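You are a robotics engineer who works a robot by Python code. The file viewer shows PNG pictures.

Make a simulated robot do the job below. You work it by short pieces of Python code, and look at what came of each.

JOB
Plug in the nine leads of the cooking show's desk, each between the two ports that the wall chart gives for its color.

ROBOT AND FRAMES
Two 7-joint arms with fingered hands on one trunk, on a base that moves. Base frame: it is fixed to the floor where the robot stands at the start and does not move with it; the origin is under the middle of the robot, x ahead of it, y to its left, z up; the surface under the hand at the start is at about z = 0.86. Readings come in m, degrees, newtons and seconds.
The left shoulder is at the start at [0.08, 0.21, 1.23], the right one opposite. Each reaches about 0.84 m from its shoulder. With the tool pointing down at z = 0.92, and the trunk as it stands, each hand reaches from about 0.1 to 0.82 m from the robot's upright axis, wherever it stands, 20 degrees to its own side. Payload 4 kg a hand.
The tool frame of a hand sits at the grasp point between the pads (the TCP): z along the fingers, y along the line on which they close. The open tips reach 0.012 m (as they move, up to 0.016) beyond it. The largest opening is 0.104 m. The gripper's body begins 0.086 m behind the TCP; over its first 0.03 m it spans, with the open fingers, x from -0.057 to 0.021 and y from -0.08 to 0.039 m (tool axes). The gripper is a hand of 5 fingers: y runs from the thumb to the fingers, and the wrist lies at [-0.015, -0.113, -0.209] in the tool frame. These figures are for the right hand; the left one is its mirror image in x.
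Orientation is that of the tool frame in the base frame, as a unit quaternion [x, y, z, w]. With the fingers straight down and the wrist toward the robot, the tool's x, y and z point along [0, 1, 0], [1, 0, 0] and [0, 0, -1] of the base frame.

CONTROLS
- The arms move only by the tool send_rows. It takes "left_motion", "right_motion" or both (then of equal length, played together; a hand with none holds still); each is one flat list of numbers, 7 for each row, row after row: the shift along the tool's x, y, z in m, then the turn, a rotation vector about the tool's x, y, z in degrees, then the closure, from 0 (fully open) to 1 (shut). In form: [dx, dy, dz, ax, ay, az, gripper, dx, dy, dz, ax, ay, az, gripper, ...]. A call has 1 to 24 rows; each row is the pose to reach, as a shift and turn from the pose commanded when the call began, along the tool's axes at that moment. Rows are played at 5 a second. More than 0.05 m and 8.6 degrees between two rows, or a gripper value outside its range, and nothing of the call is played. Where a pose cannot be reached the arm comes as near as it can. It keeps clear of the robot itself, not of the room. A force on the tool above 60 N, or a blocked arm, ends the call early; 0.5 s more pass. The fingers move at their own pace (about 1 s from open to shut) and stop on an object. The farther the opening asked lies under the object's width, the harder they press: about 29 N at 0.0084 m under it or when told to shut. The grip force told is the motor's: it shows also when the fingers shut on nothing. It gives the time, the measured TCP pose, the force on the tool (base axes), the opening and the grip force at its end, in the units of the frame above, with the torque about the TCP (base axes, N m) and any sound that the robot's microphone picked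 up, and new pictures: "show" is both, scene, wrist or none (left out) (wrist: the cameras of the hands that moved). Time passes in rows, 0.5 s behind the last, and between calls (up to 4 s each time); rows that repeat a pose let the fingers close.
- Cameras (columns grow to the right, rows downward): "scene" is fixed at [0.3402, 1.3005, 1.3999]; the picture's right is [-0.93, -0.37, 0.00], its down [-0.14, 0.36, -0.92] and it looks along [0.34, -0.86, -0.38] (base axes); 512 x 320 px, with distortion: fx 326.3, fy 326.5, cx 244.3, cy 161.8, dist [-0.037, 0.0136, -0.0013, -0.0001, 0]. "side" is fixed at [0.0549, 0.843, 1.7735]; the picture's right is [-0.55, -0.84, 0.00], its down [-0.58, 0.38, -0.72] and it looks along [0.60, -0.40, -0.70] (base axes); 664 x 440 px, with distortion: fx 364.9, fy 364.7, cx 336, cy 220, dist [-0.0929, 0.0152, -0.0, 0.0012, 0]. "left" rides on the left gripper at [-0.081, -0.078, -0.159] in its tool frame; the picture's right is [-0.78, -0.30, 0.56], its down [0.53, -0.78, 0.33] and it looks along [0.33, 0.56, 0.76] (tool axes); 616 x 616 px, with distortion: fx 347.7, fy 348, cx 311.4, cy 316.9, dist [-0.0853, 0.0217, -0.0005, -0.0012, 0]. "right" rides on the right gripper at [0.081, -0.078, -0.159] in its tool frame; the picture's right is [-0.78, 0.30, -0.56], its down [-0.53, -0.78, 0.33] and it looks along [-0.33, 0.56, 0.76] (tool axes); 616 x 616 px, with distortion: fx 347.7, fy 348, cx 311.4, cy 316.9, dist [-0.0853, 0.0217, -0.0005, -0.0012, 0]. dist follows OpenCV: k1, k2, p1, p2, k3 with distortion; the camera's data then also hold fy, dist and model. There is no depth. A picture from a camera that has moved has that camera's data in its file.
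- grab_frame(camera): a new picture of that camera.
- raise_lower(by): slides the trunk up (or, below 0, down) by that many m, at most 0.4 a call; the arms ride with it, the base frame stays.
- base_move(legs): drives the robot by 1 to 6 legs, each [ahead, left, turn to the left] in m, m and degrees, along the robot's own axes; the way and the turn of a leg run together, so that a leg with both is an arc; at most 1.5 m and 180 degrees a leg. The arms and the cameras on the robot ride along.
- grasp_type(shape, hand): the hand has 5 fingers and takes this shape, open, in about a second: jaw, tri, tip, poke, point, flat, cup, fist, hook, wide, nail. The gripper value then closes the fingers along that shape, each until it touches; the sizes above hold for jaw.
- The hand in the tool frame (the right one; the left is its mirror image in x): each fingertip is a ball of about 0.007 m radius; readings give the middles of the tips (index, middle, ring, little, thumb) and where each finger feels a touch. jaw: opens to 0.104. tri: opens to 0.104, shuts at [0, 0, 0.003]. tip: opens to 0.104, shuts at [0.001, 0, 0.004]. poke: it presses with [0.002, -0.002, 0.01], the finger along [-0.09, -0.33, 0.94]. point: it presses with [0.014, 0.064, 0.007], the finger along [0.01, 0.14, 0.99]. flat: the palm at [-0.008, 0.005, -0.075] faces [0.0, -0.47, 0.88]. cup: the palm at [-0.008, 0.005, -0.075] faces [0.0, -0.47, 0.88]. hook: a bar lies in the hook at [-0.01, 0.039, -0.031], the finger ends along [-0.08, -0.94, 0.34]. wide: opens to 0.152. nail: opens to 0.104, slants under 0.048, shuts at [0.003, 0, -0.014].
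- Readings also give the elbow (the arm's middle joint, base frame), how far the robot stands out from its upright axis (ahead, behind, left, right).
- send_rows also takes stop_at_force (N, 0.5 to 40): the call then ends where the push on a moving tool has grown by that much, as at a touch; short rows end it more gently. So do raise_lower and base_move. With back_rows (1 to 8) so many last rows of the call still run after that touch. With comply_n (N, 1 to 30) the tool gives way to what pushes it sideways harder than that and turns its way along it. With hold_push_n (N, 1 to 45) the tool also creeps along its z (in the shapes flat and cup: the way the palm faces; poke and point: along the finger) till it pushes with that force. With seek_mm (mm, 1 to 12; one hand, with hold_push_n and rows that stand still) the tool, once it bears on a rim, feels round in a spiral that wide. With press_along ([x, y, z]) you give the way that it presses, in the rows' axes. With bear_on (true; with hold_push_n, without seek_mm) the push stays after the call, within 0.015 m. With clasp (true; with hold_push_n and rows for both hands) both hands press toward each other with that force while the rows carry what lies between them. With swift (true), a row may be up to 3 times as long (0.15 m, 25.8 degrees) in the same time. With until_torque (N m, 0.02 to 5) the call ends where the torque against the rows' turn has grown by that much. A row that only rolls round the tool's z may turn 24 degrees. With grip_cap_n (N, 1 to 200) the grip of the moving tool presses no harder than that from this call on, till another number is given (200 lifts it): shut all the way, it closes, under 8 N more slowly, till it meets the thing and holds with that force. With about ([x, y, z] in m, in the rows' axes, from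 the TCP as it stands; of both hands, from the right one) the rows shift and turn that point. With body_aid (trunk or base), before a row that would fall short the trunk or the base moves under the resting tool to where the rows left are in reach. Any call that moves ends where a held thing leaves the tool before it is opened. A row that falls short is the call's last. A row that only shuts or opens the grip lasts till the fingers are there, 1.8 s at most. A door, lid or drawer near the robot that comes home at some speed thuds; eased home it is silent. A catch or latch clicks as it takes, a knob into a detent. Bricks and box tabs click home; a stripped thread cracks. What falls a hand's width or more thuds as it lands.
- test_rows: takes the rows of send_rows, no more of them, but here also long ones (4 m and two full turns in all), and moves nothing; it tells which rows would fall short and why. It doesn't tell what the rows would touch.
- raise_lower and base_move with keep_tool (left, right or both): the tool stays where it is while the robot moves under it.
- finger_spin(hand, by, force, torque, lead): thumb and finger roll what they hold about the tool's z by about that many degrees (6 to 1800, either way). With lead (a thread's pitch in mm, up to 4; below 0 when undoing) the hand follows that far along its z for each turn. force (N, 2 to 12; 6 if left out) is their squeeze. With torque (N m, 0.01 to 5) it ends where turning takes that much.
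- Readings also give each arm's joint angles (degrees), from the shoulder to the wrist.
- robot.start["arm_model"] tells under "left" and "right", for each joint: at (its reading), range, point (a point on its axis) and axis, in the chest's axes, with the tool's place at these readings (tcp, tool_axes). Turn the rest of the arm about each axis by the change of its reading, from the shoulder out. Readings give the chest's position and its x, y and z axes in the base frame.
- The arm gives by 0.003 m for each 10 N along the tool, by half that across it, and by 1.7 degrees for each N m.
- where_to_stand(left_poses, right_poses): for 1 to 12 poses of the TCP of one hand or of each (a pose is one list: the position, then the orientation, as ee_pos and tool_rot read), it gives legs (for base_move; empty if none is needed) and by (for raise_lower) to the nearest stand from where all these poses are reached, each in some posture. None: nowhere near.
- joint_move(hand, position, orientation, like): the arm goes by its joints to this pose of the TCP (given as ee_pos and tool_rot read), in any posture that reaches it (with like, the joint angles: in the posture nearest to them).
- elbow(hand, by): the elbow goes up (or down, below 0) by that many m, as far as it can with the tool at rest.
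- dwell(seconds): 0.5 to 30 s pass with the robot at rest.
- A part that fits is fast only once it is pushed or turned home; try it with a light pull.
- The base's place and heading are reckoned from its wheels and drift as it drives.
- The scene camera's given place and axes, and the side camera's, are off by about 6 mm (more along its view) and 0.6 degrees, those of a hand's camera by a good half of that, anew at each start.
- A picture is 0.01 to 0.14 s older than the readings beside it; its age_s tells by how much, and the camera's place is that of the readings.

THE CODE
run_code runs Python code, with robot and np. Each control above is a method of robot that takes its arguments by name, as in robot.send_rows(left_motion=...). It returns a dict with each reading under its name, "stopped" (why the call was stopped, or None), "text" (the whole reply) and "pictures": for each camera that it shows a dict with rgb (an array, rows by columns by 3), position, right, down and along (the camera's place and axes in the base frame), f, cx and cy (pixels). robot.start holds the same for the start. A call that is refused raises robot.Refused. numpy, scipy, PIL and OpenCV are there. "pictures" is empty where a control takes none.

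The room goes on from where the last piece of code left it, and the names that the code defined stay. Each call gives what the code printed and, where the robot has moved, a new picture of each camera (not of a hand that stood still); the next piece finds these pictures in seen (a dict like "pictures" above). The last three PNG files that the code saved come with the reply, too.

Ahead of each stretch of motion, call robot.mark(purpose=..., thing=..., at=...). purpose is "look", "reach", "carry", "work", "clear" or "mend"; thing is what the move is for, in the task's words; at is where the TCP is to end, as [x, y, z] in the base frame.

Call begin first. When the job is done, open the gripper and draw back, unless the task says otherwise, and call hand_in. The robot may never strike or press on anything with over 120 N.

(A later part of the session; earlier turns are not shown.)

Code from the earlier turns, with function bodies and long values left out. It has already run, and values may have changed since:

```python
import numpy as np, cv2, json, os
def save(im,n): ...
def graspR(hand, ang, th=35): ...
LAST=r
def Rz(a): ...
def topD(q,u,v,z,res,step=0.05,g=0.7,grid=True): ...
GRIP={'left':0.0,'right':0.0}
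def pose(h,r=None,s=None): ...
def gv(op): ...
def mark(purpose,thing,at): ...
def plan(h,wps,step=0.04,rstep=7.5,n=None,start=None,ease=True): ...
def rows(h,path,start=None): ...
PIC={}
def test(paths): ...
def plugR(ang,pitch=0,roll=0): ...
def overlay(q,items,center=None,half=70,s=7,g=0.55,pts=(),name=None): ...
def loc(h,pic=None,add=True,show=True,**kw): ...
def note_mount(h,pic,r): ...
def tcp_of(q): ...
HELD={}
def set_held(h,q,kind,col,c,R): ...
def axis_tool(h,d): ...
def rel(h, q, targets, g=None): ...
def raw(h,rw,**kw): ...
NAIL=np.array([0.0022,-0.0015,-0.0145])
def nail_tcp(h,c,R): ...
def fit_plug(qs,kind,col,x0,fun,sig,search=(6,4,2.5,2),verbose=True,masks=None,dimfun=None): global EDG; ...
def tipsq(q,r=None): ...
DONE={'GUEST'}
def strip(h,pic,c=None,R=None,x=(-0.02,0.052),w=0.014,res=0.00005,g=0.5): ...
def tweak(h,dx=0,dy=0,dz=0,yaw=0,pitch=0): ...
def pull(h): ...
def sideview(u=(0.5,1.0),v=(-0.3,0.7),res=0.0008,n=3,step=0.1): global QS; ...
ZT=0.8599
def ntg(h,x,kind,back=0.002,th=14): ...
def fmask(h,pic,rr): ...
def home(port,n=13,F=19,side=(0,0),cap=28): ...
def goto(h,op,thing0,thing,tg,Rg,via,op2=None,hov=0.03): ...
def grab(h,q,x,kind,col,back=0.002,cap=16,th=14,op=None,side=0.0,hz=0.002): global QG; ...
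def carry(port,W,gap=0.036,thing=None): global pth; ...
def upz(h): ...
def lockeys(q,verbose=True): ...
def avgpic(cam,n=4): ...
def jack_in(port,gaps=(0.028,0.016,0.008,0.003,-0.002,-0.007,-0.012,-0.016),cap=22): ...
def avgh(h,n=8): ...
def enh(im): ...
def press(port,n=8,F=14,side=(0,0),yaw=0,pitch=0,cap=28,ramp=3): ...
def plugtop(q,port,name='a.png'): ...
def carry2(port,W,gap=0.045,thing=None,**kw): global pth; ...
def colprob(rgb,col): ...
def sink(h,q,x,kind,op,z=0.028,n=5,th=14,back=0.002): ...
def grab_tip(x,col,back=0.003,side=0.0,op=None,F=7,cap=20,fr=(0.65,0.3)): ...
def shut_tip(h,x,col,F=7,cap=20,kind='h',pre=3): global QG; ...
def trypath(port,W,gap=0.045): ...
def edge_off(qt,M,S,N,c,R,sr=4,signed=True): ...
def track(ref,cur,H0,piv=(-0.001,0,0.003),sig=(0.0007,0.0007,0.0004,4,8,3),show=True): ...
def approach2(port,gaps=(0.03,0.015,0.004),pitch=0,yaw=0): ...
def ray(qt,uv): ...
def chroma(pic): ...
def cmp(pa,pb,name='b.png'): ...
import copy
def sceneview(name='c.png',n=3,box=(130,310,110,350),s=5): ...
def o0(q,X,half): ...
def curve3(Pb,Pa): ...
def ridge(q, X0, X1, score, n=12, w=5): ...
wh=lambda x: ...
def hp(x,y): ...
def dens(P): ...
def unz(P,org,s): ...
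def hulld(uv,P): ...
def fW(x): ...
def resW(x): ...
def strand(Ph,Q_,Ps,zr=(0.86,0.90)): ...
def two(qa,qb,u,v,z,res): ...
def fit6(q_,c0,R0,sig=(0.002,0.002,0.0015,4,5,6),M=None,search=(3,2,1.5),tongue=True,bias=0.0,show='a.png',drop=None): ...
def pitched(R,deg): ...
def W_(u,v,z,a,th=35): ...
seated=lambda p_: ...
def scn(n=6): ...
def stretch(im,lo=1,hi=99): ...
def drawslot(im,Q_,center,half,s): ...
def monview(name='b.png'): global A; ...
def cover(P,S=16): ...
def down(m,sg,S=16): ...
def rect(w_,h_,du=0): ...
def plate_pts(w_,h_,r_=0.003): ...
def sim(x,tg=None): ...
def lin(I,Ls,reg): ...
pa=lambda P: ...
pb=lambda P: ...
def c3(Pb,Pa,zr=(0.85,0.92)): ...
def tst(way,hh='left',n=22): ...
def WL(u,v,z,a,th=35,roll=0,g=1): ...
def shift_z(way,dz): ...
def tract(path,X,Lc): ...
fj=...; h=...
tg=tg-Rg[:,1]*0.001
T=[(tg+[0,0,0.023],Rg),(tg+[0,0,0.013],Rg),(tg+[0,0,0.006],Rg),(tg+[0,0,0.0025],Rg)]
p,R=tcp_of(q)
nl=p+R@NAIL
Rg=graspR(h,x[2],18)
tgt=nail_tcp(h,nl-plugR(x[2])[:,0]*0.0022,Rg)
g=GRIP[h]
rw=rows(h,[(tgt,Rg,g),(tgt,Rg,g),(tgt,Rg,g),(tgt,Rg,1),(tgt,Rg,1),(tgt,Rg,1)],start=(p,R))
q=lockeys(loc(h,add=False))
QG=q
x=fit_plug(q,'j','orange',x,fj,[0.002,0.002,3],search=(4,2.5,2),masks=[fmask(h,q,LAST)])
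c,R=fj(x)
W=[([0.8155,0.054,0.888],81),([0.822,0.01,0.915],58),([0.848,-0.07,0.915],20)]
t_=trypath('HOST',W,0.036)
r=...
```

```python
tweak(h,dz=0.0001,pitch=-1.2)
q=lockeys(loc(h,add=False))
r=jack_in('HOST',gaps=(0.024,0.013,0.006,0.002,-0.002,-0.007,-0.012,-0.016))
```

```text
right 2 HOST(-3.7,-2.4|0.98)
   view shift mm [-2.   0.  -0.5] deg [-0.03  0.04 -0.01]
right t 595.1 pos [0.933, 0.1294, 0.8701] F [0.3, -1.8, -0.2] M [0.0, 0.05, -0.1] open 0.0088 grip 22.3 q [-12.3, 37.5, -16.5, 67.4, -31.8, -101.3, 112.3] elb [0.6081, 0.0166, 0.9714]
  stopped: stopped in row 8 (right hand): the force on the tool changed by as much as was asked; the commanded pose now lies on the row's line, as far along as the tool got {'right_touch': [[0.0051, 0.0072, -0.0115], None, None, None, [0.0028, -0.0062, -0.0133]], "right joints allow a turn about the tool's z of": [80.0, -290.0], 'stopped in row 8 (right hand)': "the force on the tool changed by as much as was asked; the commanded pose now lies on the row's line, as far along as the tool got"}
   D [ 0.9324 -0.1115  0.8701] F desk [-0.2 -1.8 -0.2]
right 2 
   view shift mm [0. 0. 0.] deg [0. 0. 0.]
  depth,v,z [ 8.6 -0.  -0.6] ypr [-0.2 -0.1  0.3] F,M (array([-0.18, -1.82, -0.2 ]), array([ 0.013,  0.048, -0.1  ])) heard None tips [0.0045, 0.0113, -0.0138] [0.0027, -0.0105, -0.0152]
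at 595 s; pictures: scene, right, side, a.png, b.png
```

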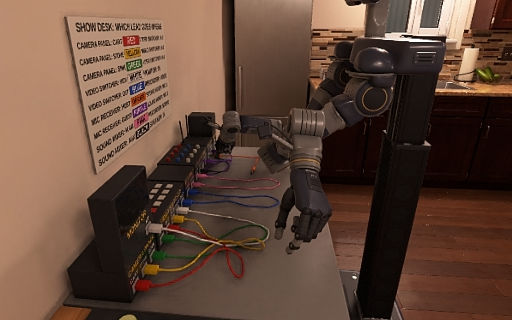

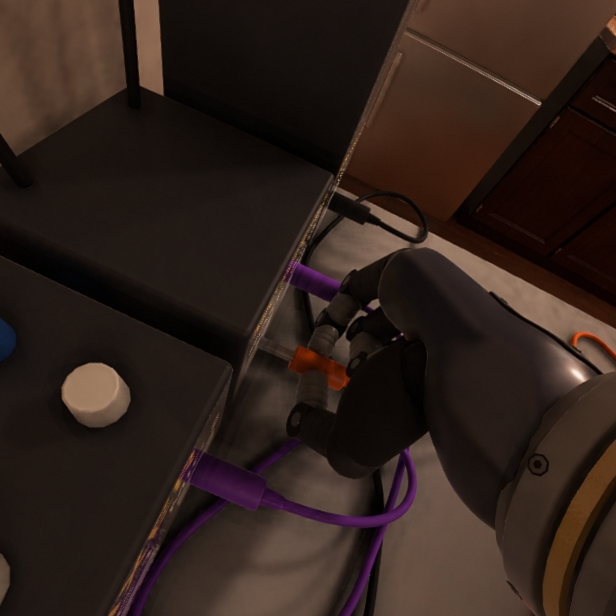

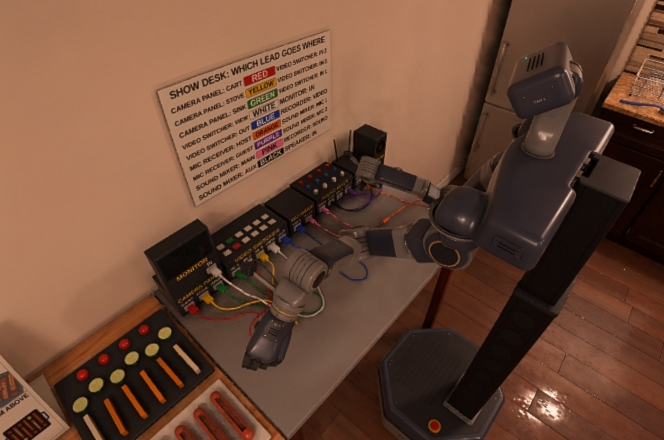

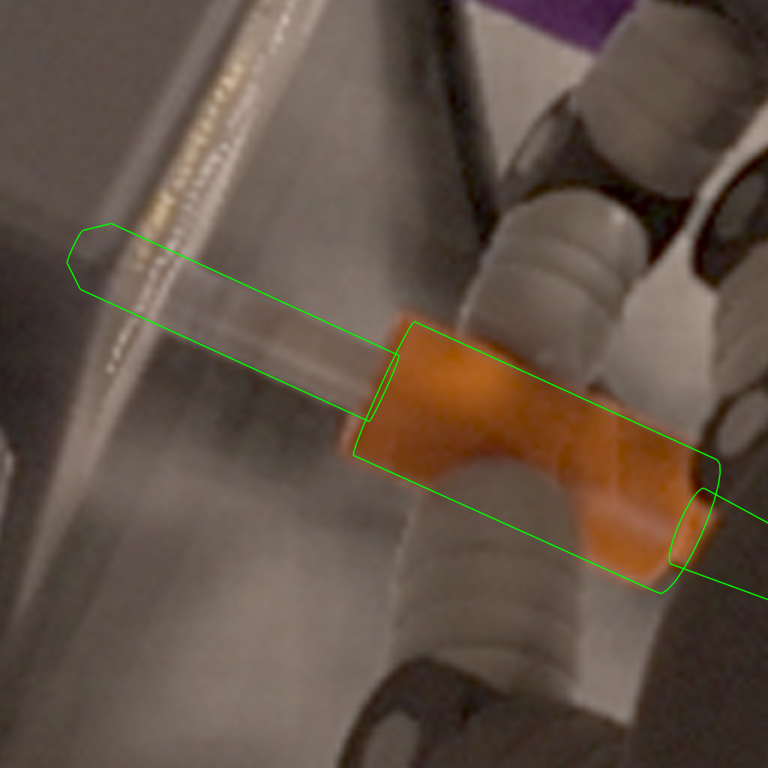

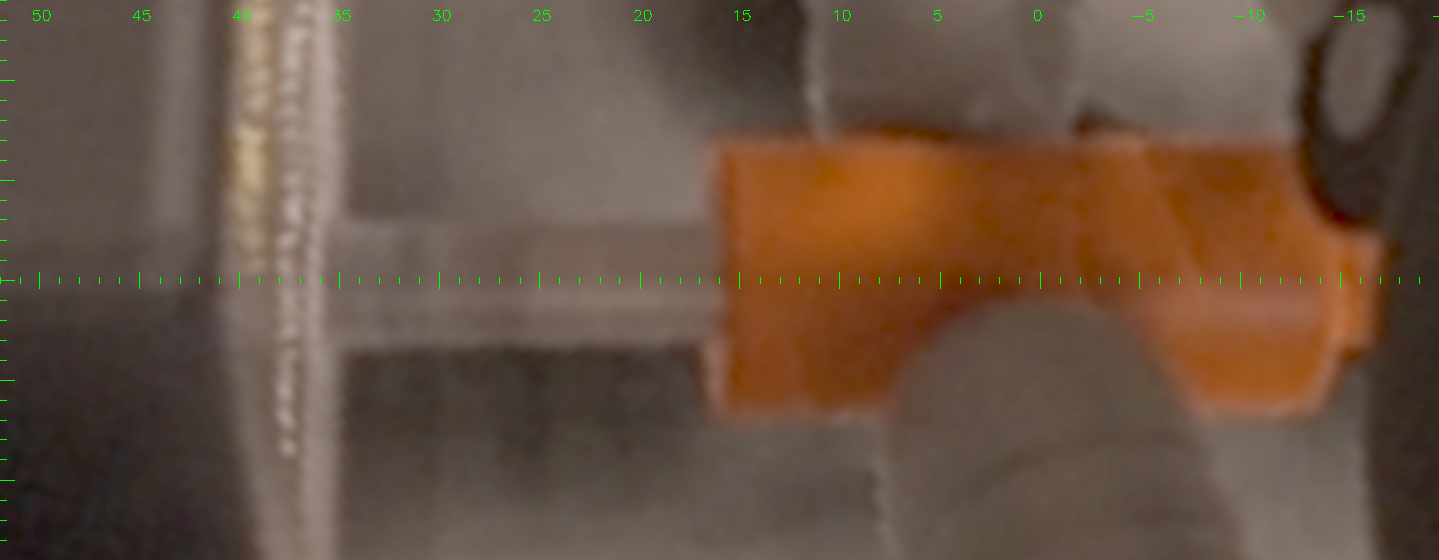

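```python
import inspect
r=home('HOST',n=18,F=19); print(r['text'][:900])
```

```text
right t 598.8 pos [0.9535, 0.1374, 0.8712] F [-16.6, -6.7, 2.3] M [0.1, -0.21, -0.08] open 0.0091 grip 27.5 q [-12.8, 42.2, -15.7, 59.6, -30.9, -98.5, 113.1] elb [0.6277, 0.0289, 0.9896]
  stopped: None {'left_mean force': [-0.07, 0.08, 0.05], 'right_mean force': [-9.69, -3.5, 0.69], 'right_touch': [[0.0037, 0.0075, -0.0126], None, None, None, [0.0013, -0.0058, -0.0138]], "right joints allow a turn about the tool's z of": [70.0, -270.0], 'heard': 'snap'}
   D [ 0.9542 -0.1091  0.8712] F desk [-17.8  -2.2   2.3]
right 2 
   view shift mm [0. 0. 0.] deg [0. 0. 0.]
  depth,v,z [32.   0.8  1.7] ypr [-0.4  0.2  0.1] F,M (array([-10.27,  -0.87,   0.69]), array([ 0.042, -0.229, -0.08 ])) heard snap tips [0.003, 0.0106, -0.0142] [0.0011, -0.0109, -0.0159]
t: 598.8
left_ee_pos: [0.4617, 0.7999, 1.0232]
left_tool_rot: [-0.356, 0.91, 0.076, 0.199]
left_wrist_force: [0.3, 0.1, -0.2]
left_mean force: [-0.07, 0.08, 0.05]
left_moment: [-0.01, 0.0, -0.02]
left_opening: 0.0301
left_grip_force: 0.0
left_shape: tip
left_fingertips: [[-0.0003, 0.0221, 0.0041], [0.0077, -0.0037, -0.0472], [0.0249, -0.007, -0.0549], [0.0375, -0.0089, -0.0611], [0.0002, -0.0227, 0.003]]
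left_joint angles: [7.1, 54.6, 64.9, 109.3, -52.6, -78.3, 28.5]
left_elbow: [0.581, 0.4222, 1.0403]
right_ee_pos: [0.9535, 0.1374, 0.8712]
right_tool_rot: [0.976, 0.145, 0.162, -0.023]
right_wrist_force: [-16.6, -6.7, 2.3]
right_mean force: [-9.69, -3.5, 0.69]
right_moment: [0.1, -0.21, -0.08]
right_opening: 0.0091
right_grip_force: 27.5
right_shape: nail
right_fingertips: [[0.003, 0.0106, -0.0142], [-0.0093, -0.0022, -0.0589], [-0.0251, -0.004, -0.0641], [-0.0374, -0.0063, -0.0697], [0.
at 599 s; pictures: scene, right, side, a.png
```

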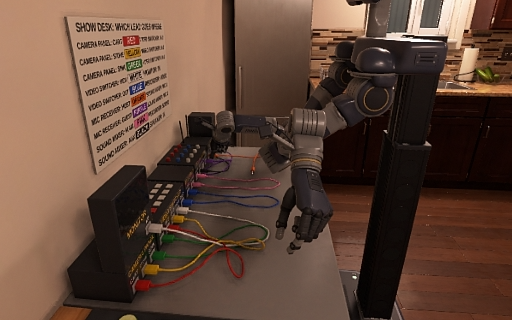

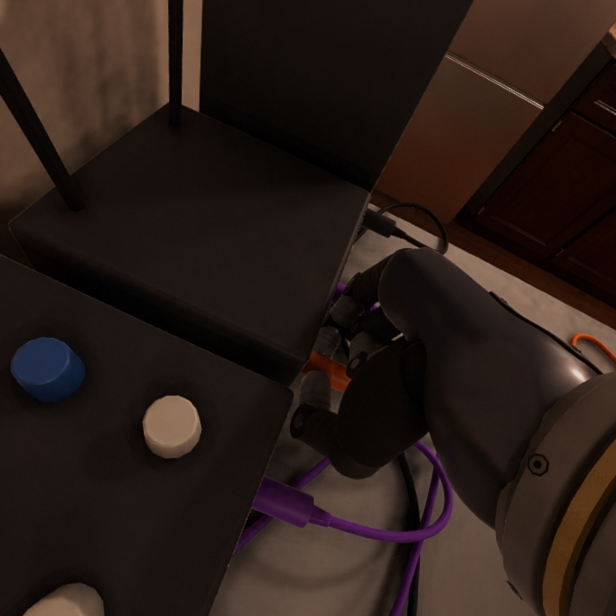

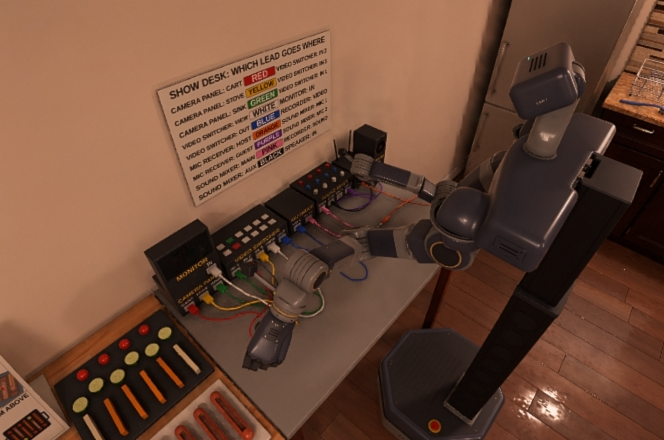

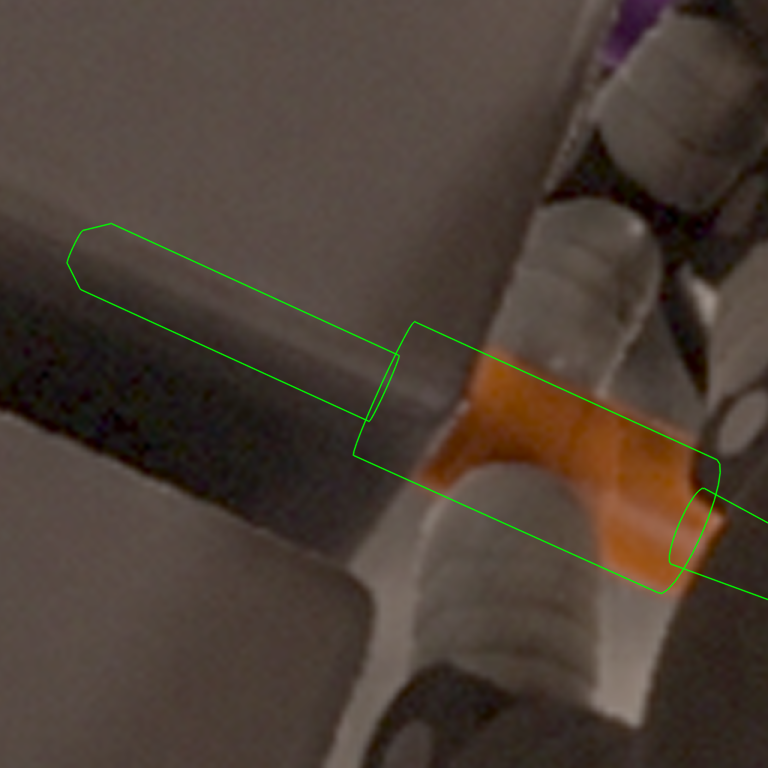

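```python
r=pull(h); DONE.add('HOST')
```

```text
right t 600.3 pos [0.9513, 0.136, 0.8707] F [5.3, 0.9, -1.2] M [0.0, 0.11, -0.02] open 0.0084 grip 27.8 q [-12.6, 40.6, -15.8, 62.6, -31.3, -99.2, 112.4] elb [0.6203, 0.0267, 0.9846]
  stopped: None {'left_mean force': [0.11, 0.0, 0.05], 'right_mean force': [2.21, -1.03, -0.01], 'right_touch': [[0.0039, 0.0072, -0.0121], None, None, None, [0.0031, -0.0057, -0.0144]], "right joints allow a turn about the tool's z of": [80.0, -280.0]}
   D [ 0.9518 -0.1099  0.8707] F desk [ 5.4 -0.5 -1.2]
pull [ 5.35 -0.5  -1.2 ] moved mm -2.5
at 600 s; pictures: scene, side
```

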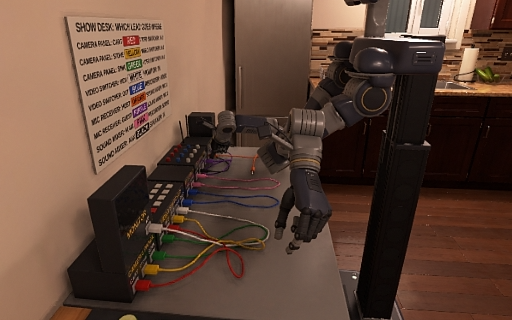

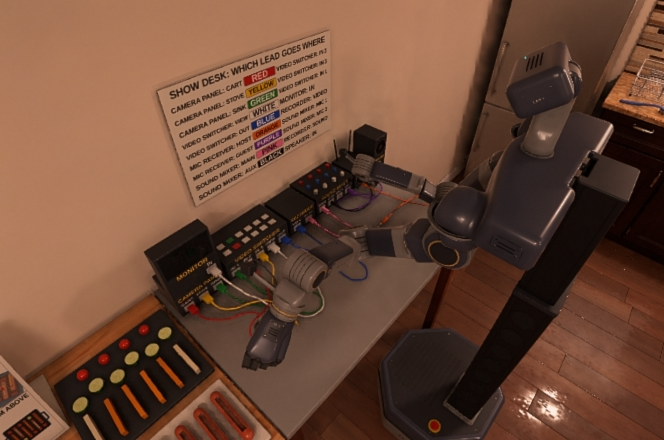

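```python
save(sideview(u=(0.6,1.0),v=(-0.3,0.15),res=0.0005,n=8,step=0.05),'a.png')
QC=avgpic('scene',8)
save(topD(QC,(0.6,1.0),(-0.3,0.15),ZT+0.005,0.0005,step=0.05,g=0.6),'b.png')
```

```text
at 600 s; pictures: a.png, b.png
```

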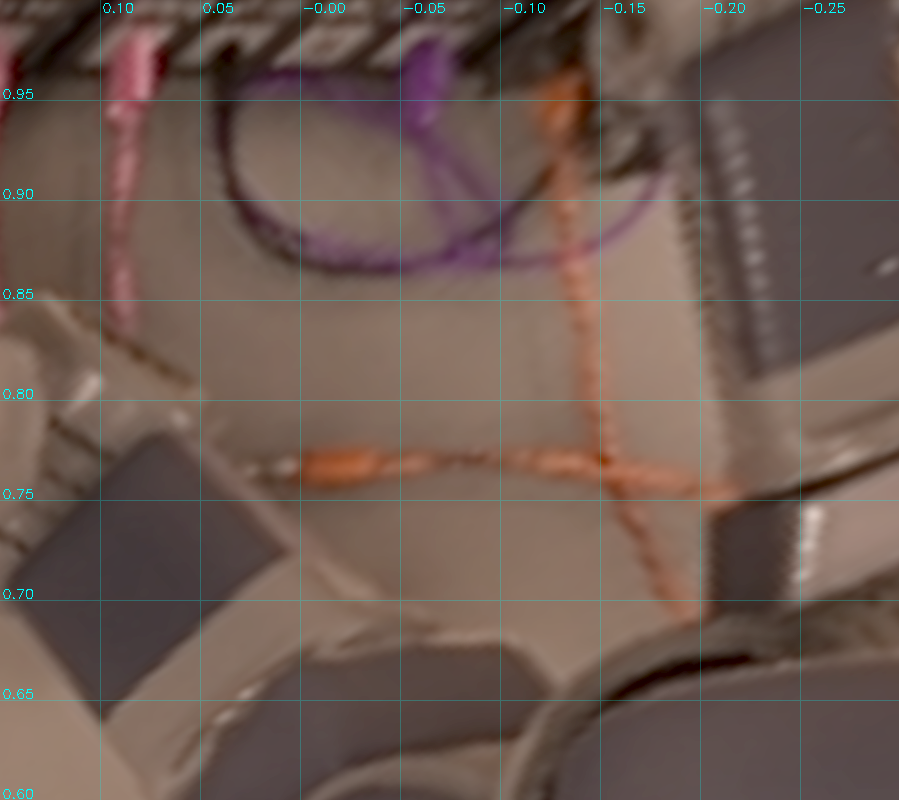

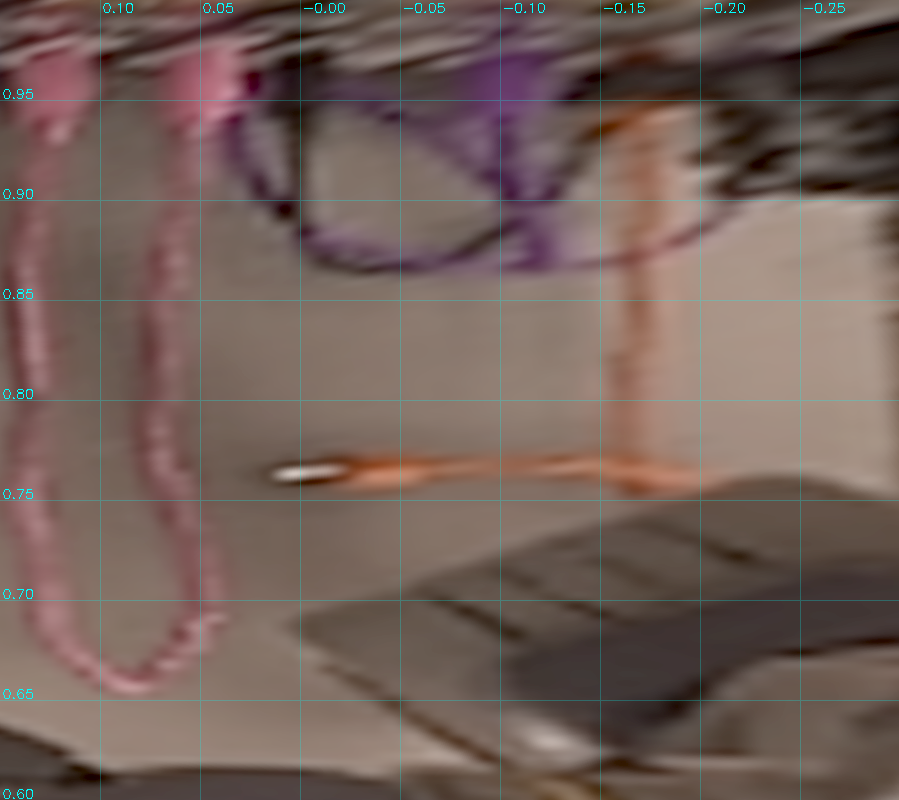

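```python
x=np.array([0.7665,-0.021,92.])
for th in (14,18):
    tg,Rg=ntg(h,x,'j',0.002,th)
    p,R=pose(h)
    via=[([0.91,-0.105,0.925],graspR(h,8,th)),([0.82,-0.05,0.93],graspR(h,58,th))]
    pth=plan(h,[(p+[-0.008,0,0.024],R,1)]+[(np.array(a),b,1) for a,b in via]+[(tg+[0,0,0.035],Rg,1),(tg,Rg,1)])
    print(th,tg,len(pth), np.linalg.norm(tg+Rg@np.array([-0.015,-0.113,-0.209])-np.array([0.43,-0.163,1.224])))
    test({h:pth})
```

```text
14 [ 0.768  -0.0216  0.852 ] 15 0.2946343356783596
every row is in reach
right fingertips at the last pose, as now bent (base frame): [[0.759, 0.176, 0.865], [0.753, 0.151, 0.906], [0.757, 0.134, 0.908], [0.758, 0.121, 0.91], [0.739, 0.169, 0.867]]
18 [ 0.768  -0.0206  0.8521] 15 0.2950401532173574
every row is in reach
right fingertips at the last pose, as now bent (base frame): [[0.759, 0.176, 0.865], [0.754, 0.148, 0.904], [0.757, 0.131, 0.905], [0.759, 0.118, 0.906], [0.739, 0.169, 0.867]]
at 600 s; pictures: scene, side
```

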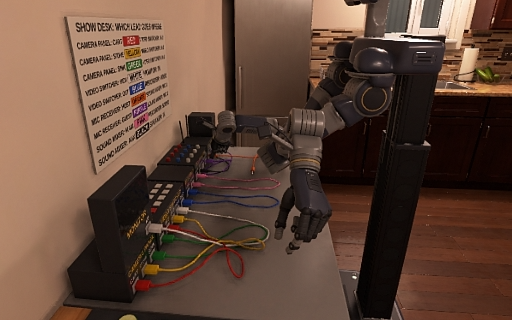

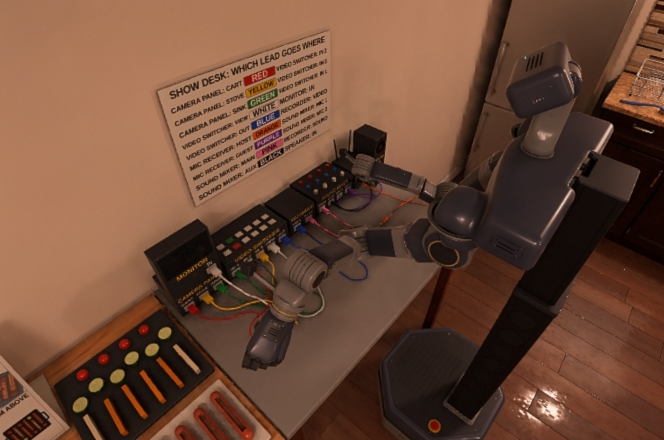

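```python
TH=14
tg,Rg=ntg(h,x,'j',0.002,14)
via=[([0.91,-0.105,0.92],graspR(h,8,16)),([0.82,-0.05,0.92],graspR(h,58,14))]
q=goto(h,0.021,'orange lead','orange lead',tg,Rg,via,hov=0.035)
x=fit_plug(q,'j','orange',x,fj,[0.004,0.004,5])
save(overlay(q,[('j',)+fj(x)],pts=tipsq(q)),'a.png')
save(topD(q,(0.68,0.86),(-0.12,0.08),0.8664,0.00025,step=0.02),'b.png')
```

```text
right t 602.8 pos [0.9407, 0.1325, 0.8936] F [-0.1, 0.1, -0.1] M [-0.04, 0.01, -0.03] open 0.0207 grip 0.0 q [-12.5, 40.4, -15.8, 67.7, -31.9, -103.4, 109.8] elb [0.6216, 0.025, 0.9818]
  stopped: None {"right joints allow a turn about the tool's z of": [80.0, -290.0]}
   D [ 0.9406 -0.1105  0.8936] err mm [-3.1 -0.6 -1.1] deg [ 0.  -0.1 -0.2] rows 4
right t 606.1 pos [0.7506, 0.174, 0.8882] F [0.8, 0.0, 0.7] M [0.04, -0.01, -0.01] open 0.0207 grip 0.0 q [3.2, 1.6, -21.4, 117.6, 2.1, -79.6, 20.6] elb [0.4503, -0.062, 0.9227]
  stopped: None {"right joints allow a turn about the tool's z of": [60.0, -230.0]}
   D [ 0.7678 -0.0211  0.8882] err mm [-0.2  0.4  1.2] deg [ 0.2 -0.1  0.2] rows 14
right 2 MIC1(0.7,-1.3|0.99)
   view shift mm [-0.5  0.  -0.8] deg [-0.04 -0.02 -0.  ]
orange fit [ 0.7673 -0.0216 91.7569] n 52 inl 46 med px 0.21
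crop origin 223 316 scale 7
at 606 s; pictures: scene, right, side, a.png, b.png
```

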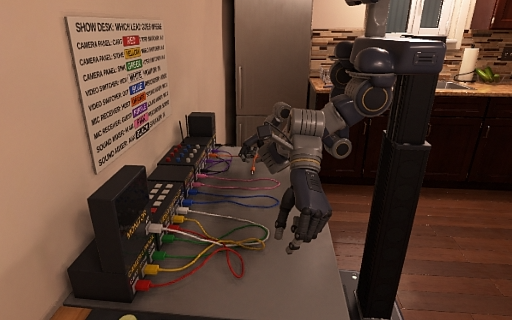

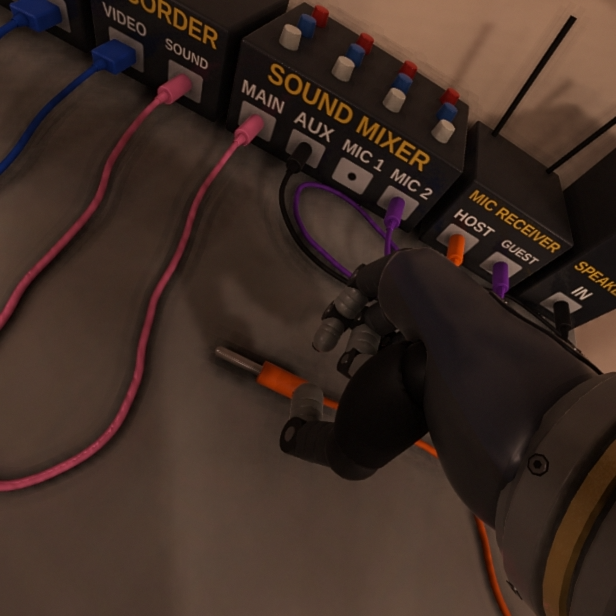

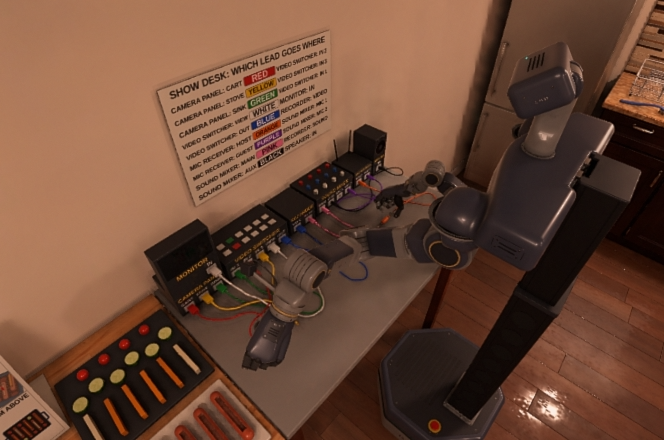

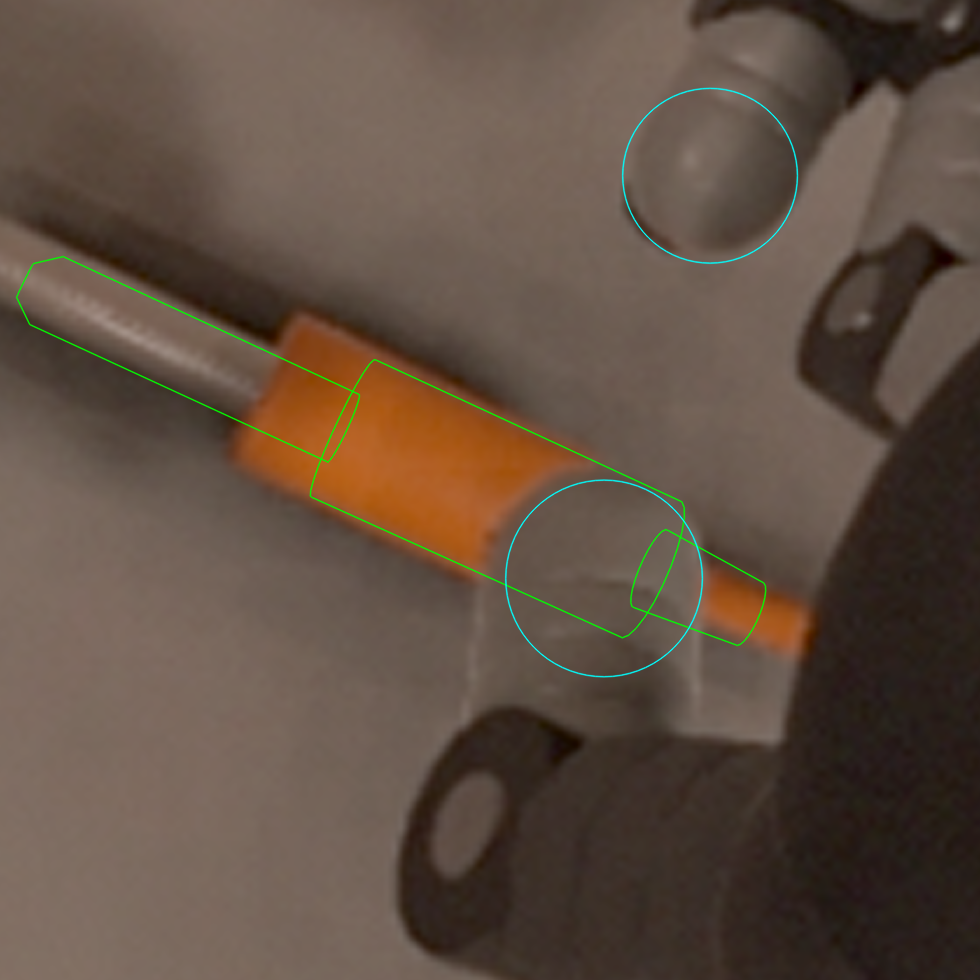

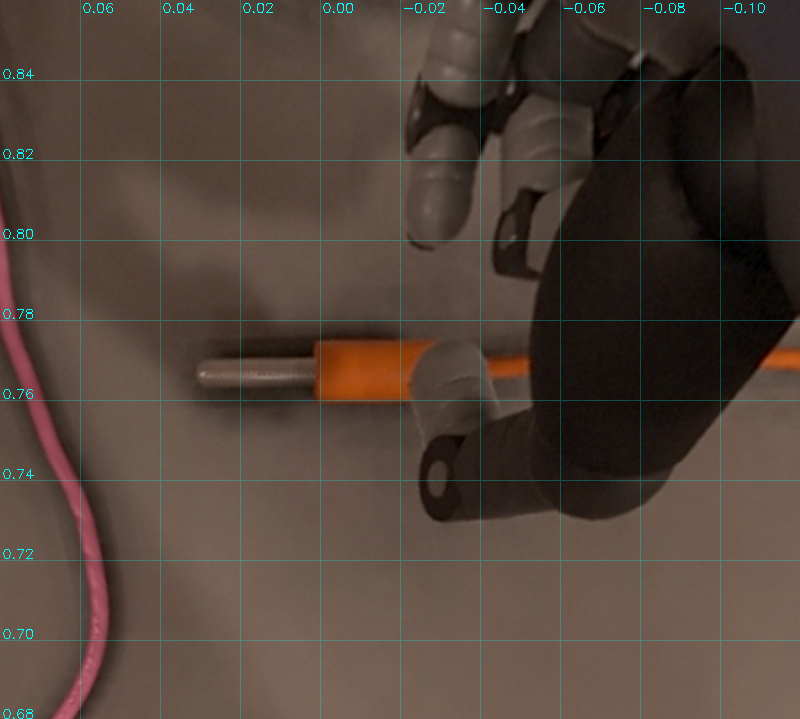

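```python
x=fit_plug(q,'j','orange',[0.7673,-0.0143,91.7],fj,[0.003,0.003,4],masks=[fmask(h,q,LAST)])
save(overlay(q,[('j',)+fj(x)],pts=tipsq(q)),'a.png')
```

```text
orange fit [ 0.7672 -0.0144 91.3408] n 87 inl 83 med px 0.2
crop origin 213 311 scale 7
at 606 s; pictures: a.png
```

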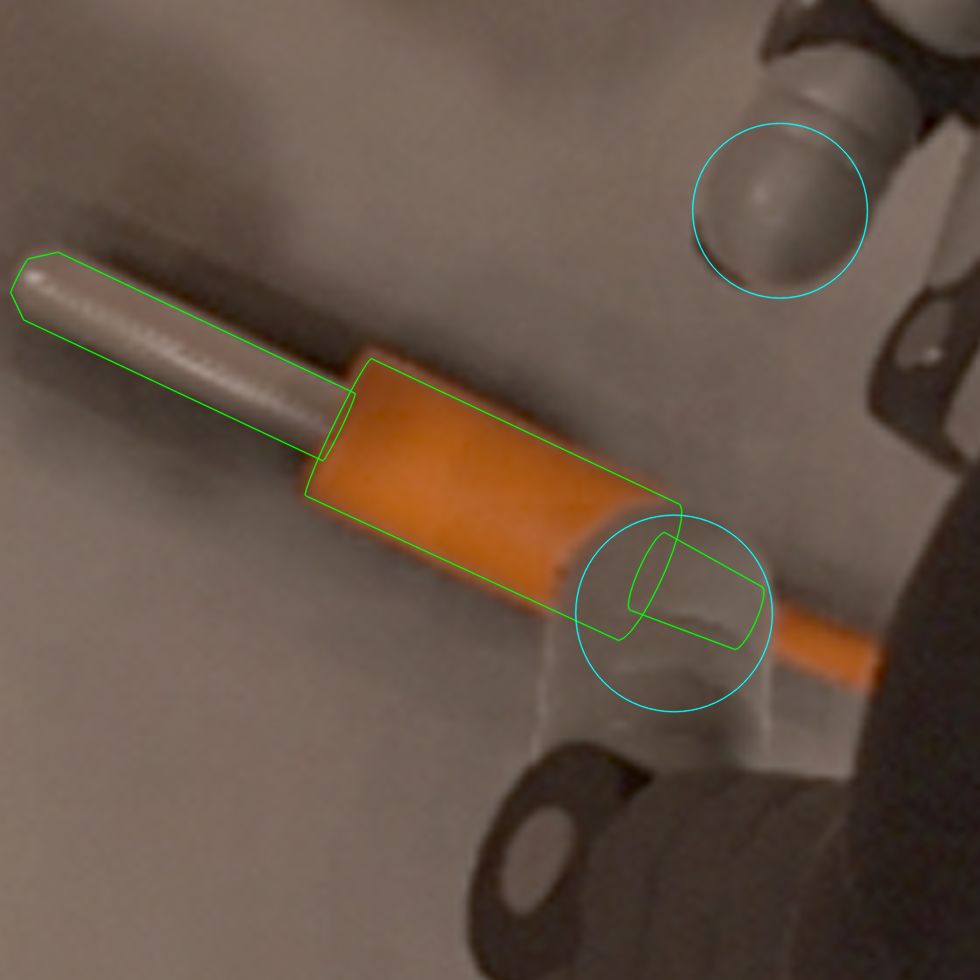

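```python
mark('reach','orange lead',ntg(h,x,'j',0.002,14)[0])
q=grab(h,q,x,'j','orange',back=0.002,cap=20)
save(strip(h,QG),'b.png')
```

```text
right t 607.1 pos [0.7514, 0.1799, 0.8545] F [0.1, 0.4, -0.9] M [-0.01, 0.02, 0.0] open 0.0207 grip 0.0 q [2.5, -1.6, -21.8, 113.1, -0.1, -72.3, 21.8] elb [0.4307, -0.0659, 0.9251]
  stopped: None {"right joints allow a turn about the tool's z of": [70.0, -220.0]}
   D [ 0.7701 -0.0156  0.8545] F desk [ 0.2  0.4 -0.9]
right t 608.8 pos [0.7494, 0.1801, 0.8526] F [0.1, -0.1, 1.9] M [-0.05, -0.01, -0.01] open 0.0093 grip 9.1 q [2.5, -1.8, -21.8, 112.9, -0.1, -71.7, 21.7] elb [0.4292, -0.0655, 0.9259]
  stopped: None {'left_mean force': [0.35, -0.07, -0.04], 'right_mean force': [-0.35, -0.2, 1.19], 'right_touch': [[0.0036, 0.0083, -0.0126], None, None, None, [0.0032, -0.0075, -0.015]], "right joints allow a turn about the tool's z of": [70.0, -220.0]}
   D [ 0.7682 -0.0149  0.8526] tips [0.0045, 0.0109, -0.0144] [0.0033, -0.0131, -0.0164]
right 2 MIC1(-0.5,-1.3|0.99)
   view shift mm [-0.3 -0.7 -0.4] deg [-0.04  0.01  0.01]
orange fit [ 0.7684 -0.0146 93.6101] n 83 inl 72 med px 0.19
in hand: centre [  4.   -0.2 -13.4] skew yaw,pitch(-up),roll [2.3 0.  0.1]
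at 609 s; pictures: scene, right, side, a.png, b.png
```

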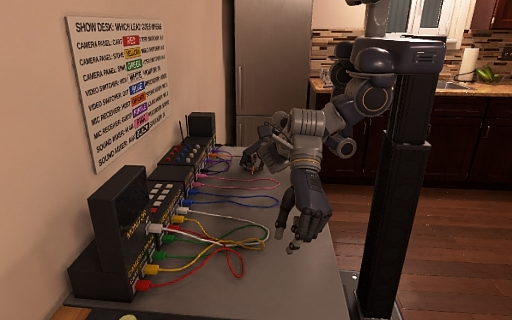

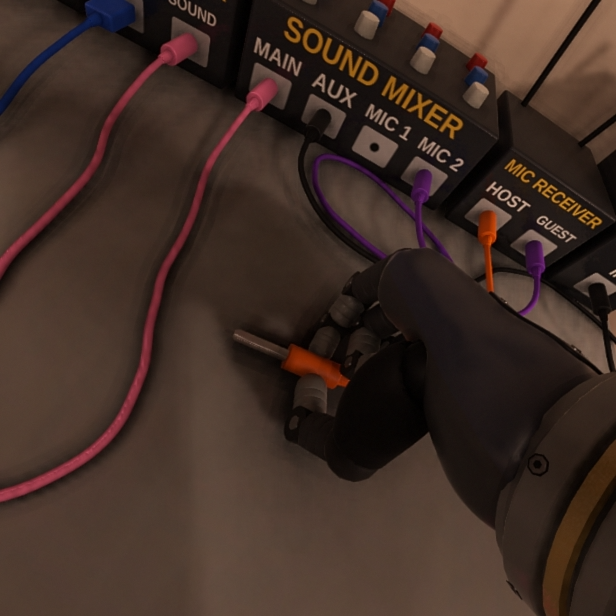

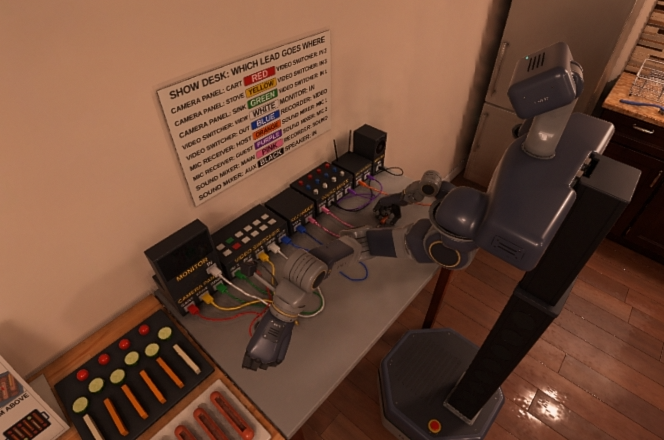

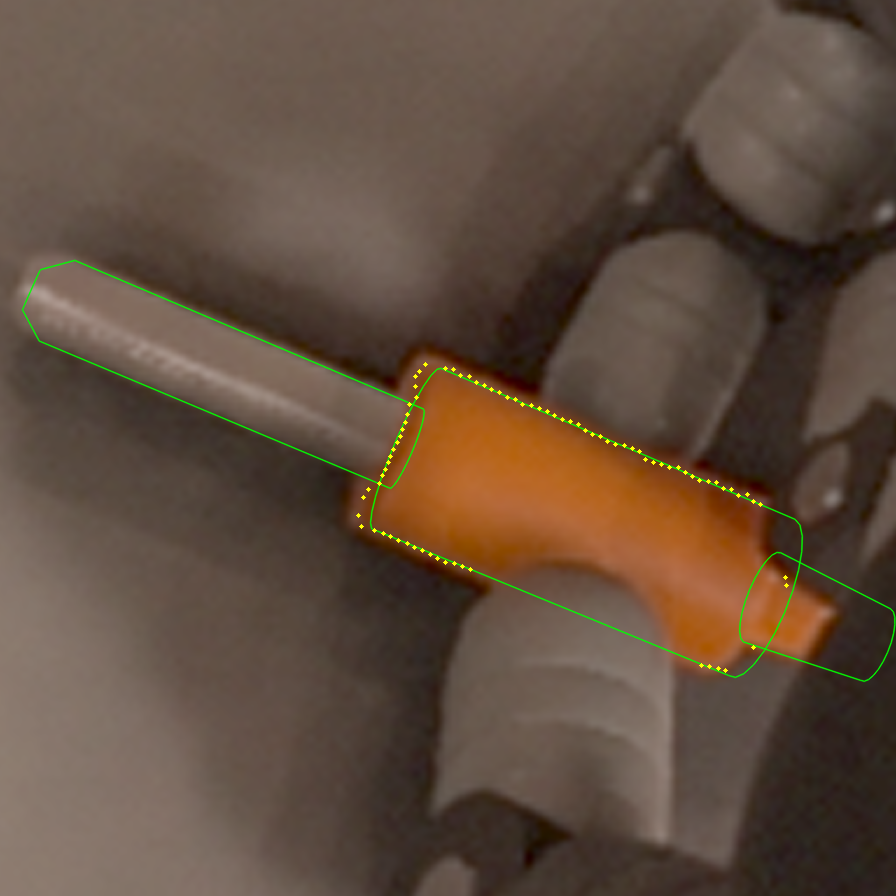

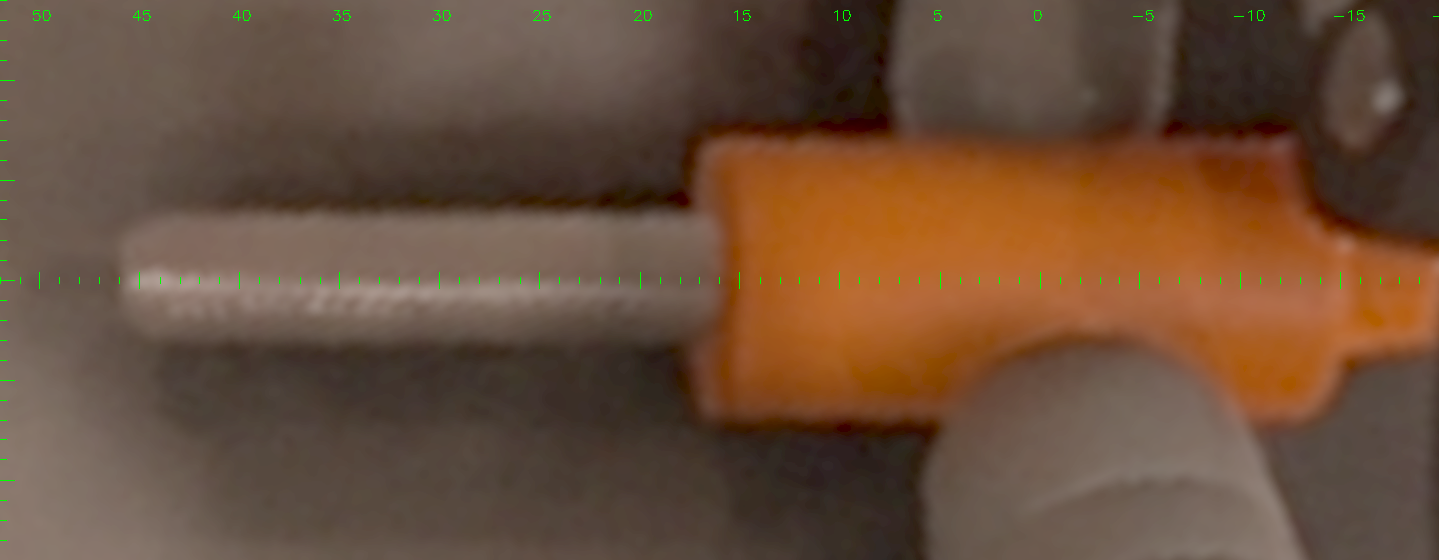

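```python
tweak(h,dx=0.001)
a=topD(q,(0.82,1.0),(-0.14,0.08),ZT+0.0025,0.0003,step=0.02)
b=topD(QS,(0.82,1.0),(-0.14,0.08),ZT+0.0025,0.0003,step=0.02)
save(np.hstack([a,b]),'a.png')
W=[([0.769,-0.0145,0.878],93),([0.785,-0.003,0.897],65),([0.83,0.010,0.899],15)]
trypath('MIC1',W,gap=0.036)
```

```text
15
every row is in reach
right fingertips at the last pose, as now bent (base frame): [[0.858, 0.217, 0.882], [0.834, 0.228, 0.917], [0.815, 0.227, 0.92], [0.804, 0.224, 0.923], [0.851, 0.24, 0.883]]
at 609 s; pictures: scene, side, a.png
```

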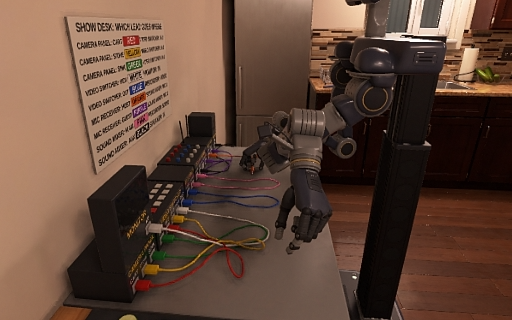

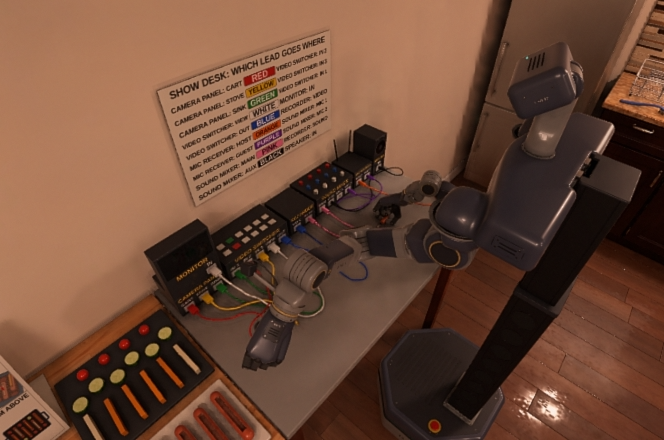

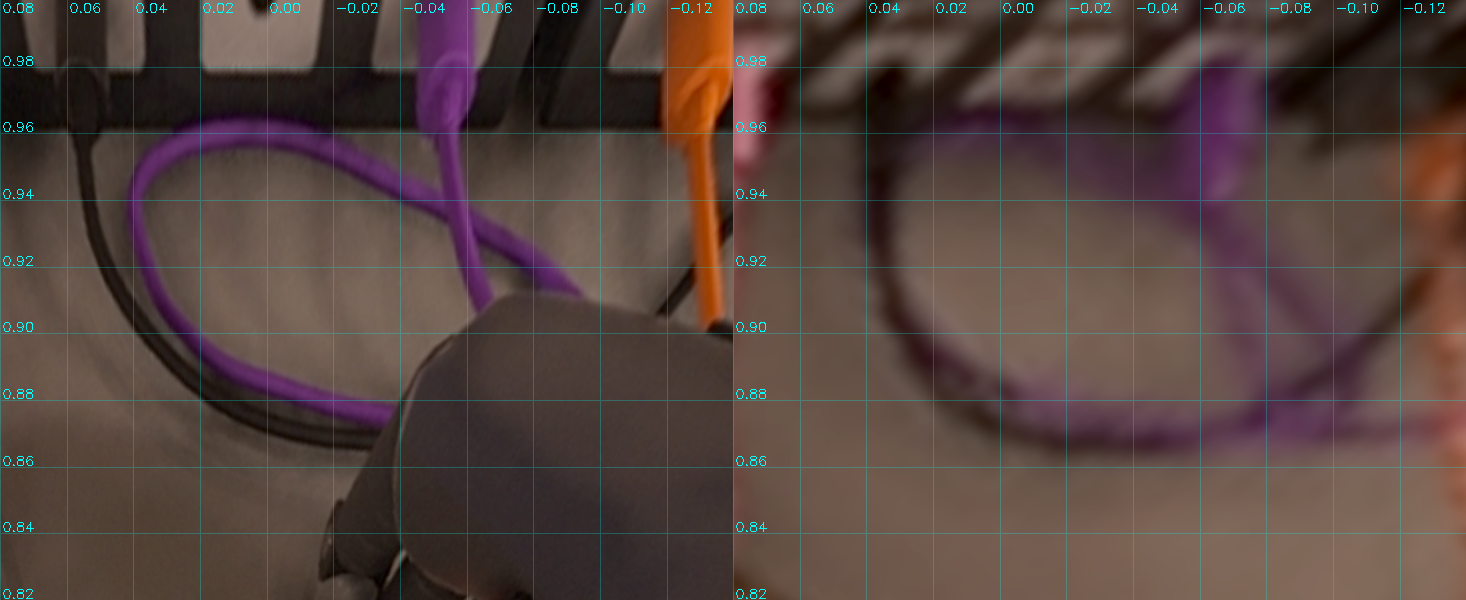

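```python
r=carry('MIC1',W,gap=0.036)
save(np.vstack([strip(h,QG),strip(h,PIC[h])]),'c.png')
```

```text
right t 612.3 pos [0.8539, 0.2279, 0.8673] F [0.3, 0.6, -0.7] M [0.0, 0.02, 0.04] open 0.008 grip 8.9 q [-34.8, 44.3, -3.3, 55.7, -37.2, -111.7, 122.9] elb [0.5844, 0.0955, 0.9982]
  stopped: None {'right_touch': [[0.0036, 0.0061, -0.0134], None, None, None, [0.0028, -0.0088, -0.0137]], "right joints allow a turn about the tool's z of": [60.0, -310.0]}
   D [0.8815 0.0041 0.8673] err mm [ 0.5  0.1 -2. ] deg [-0.5  0.4 -0.6] rows 15
right 2 MIC1(-2.8,0.1|0.96)
   view shift mm [-1.1 -0.6  0.1] deg [0.   0.03 0.  ]
  depth,v,z [-36.1   1.2  -1.5] ypr [-0.5  0.4 -0.5] F,M (array([ 0.45,  0.5 , -0.7 ]), array([0.005, 0.019, 0.04 ])) heard None tips [0.0027, 0.0096, -0.0134] [0.0033, -0.0131, -0.0164]
at 612 s; pictures: scene, right, side, a.png, b.png, c.png
```

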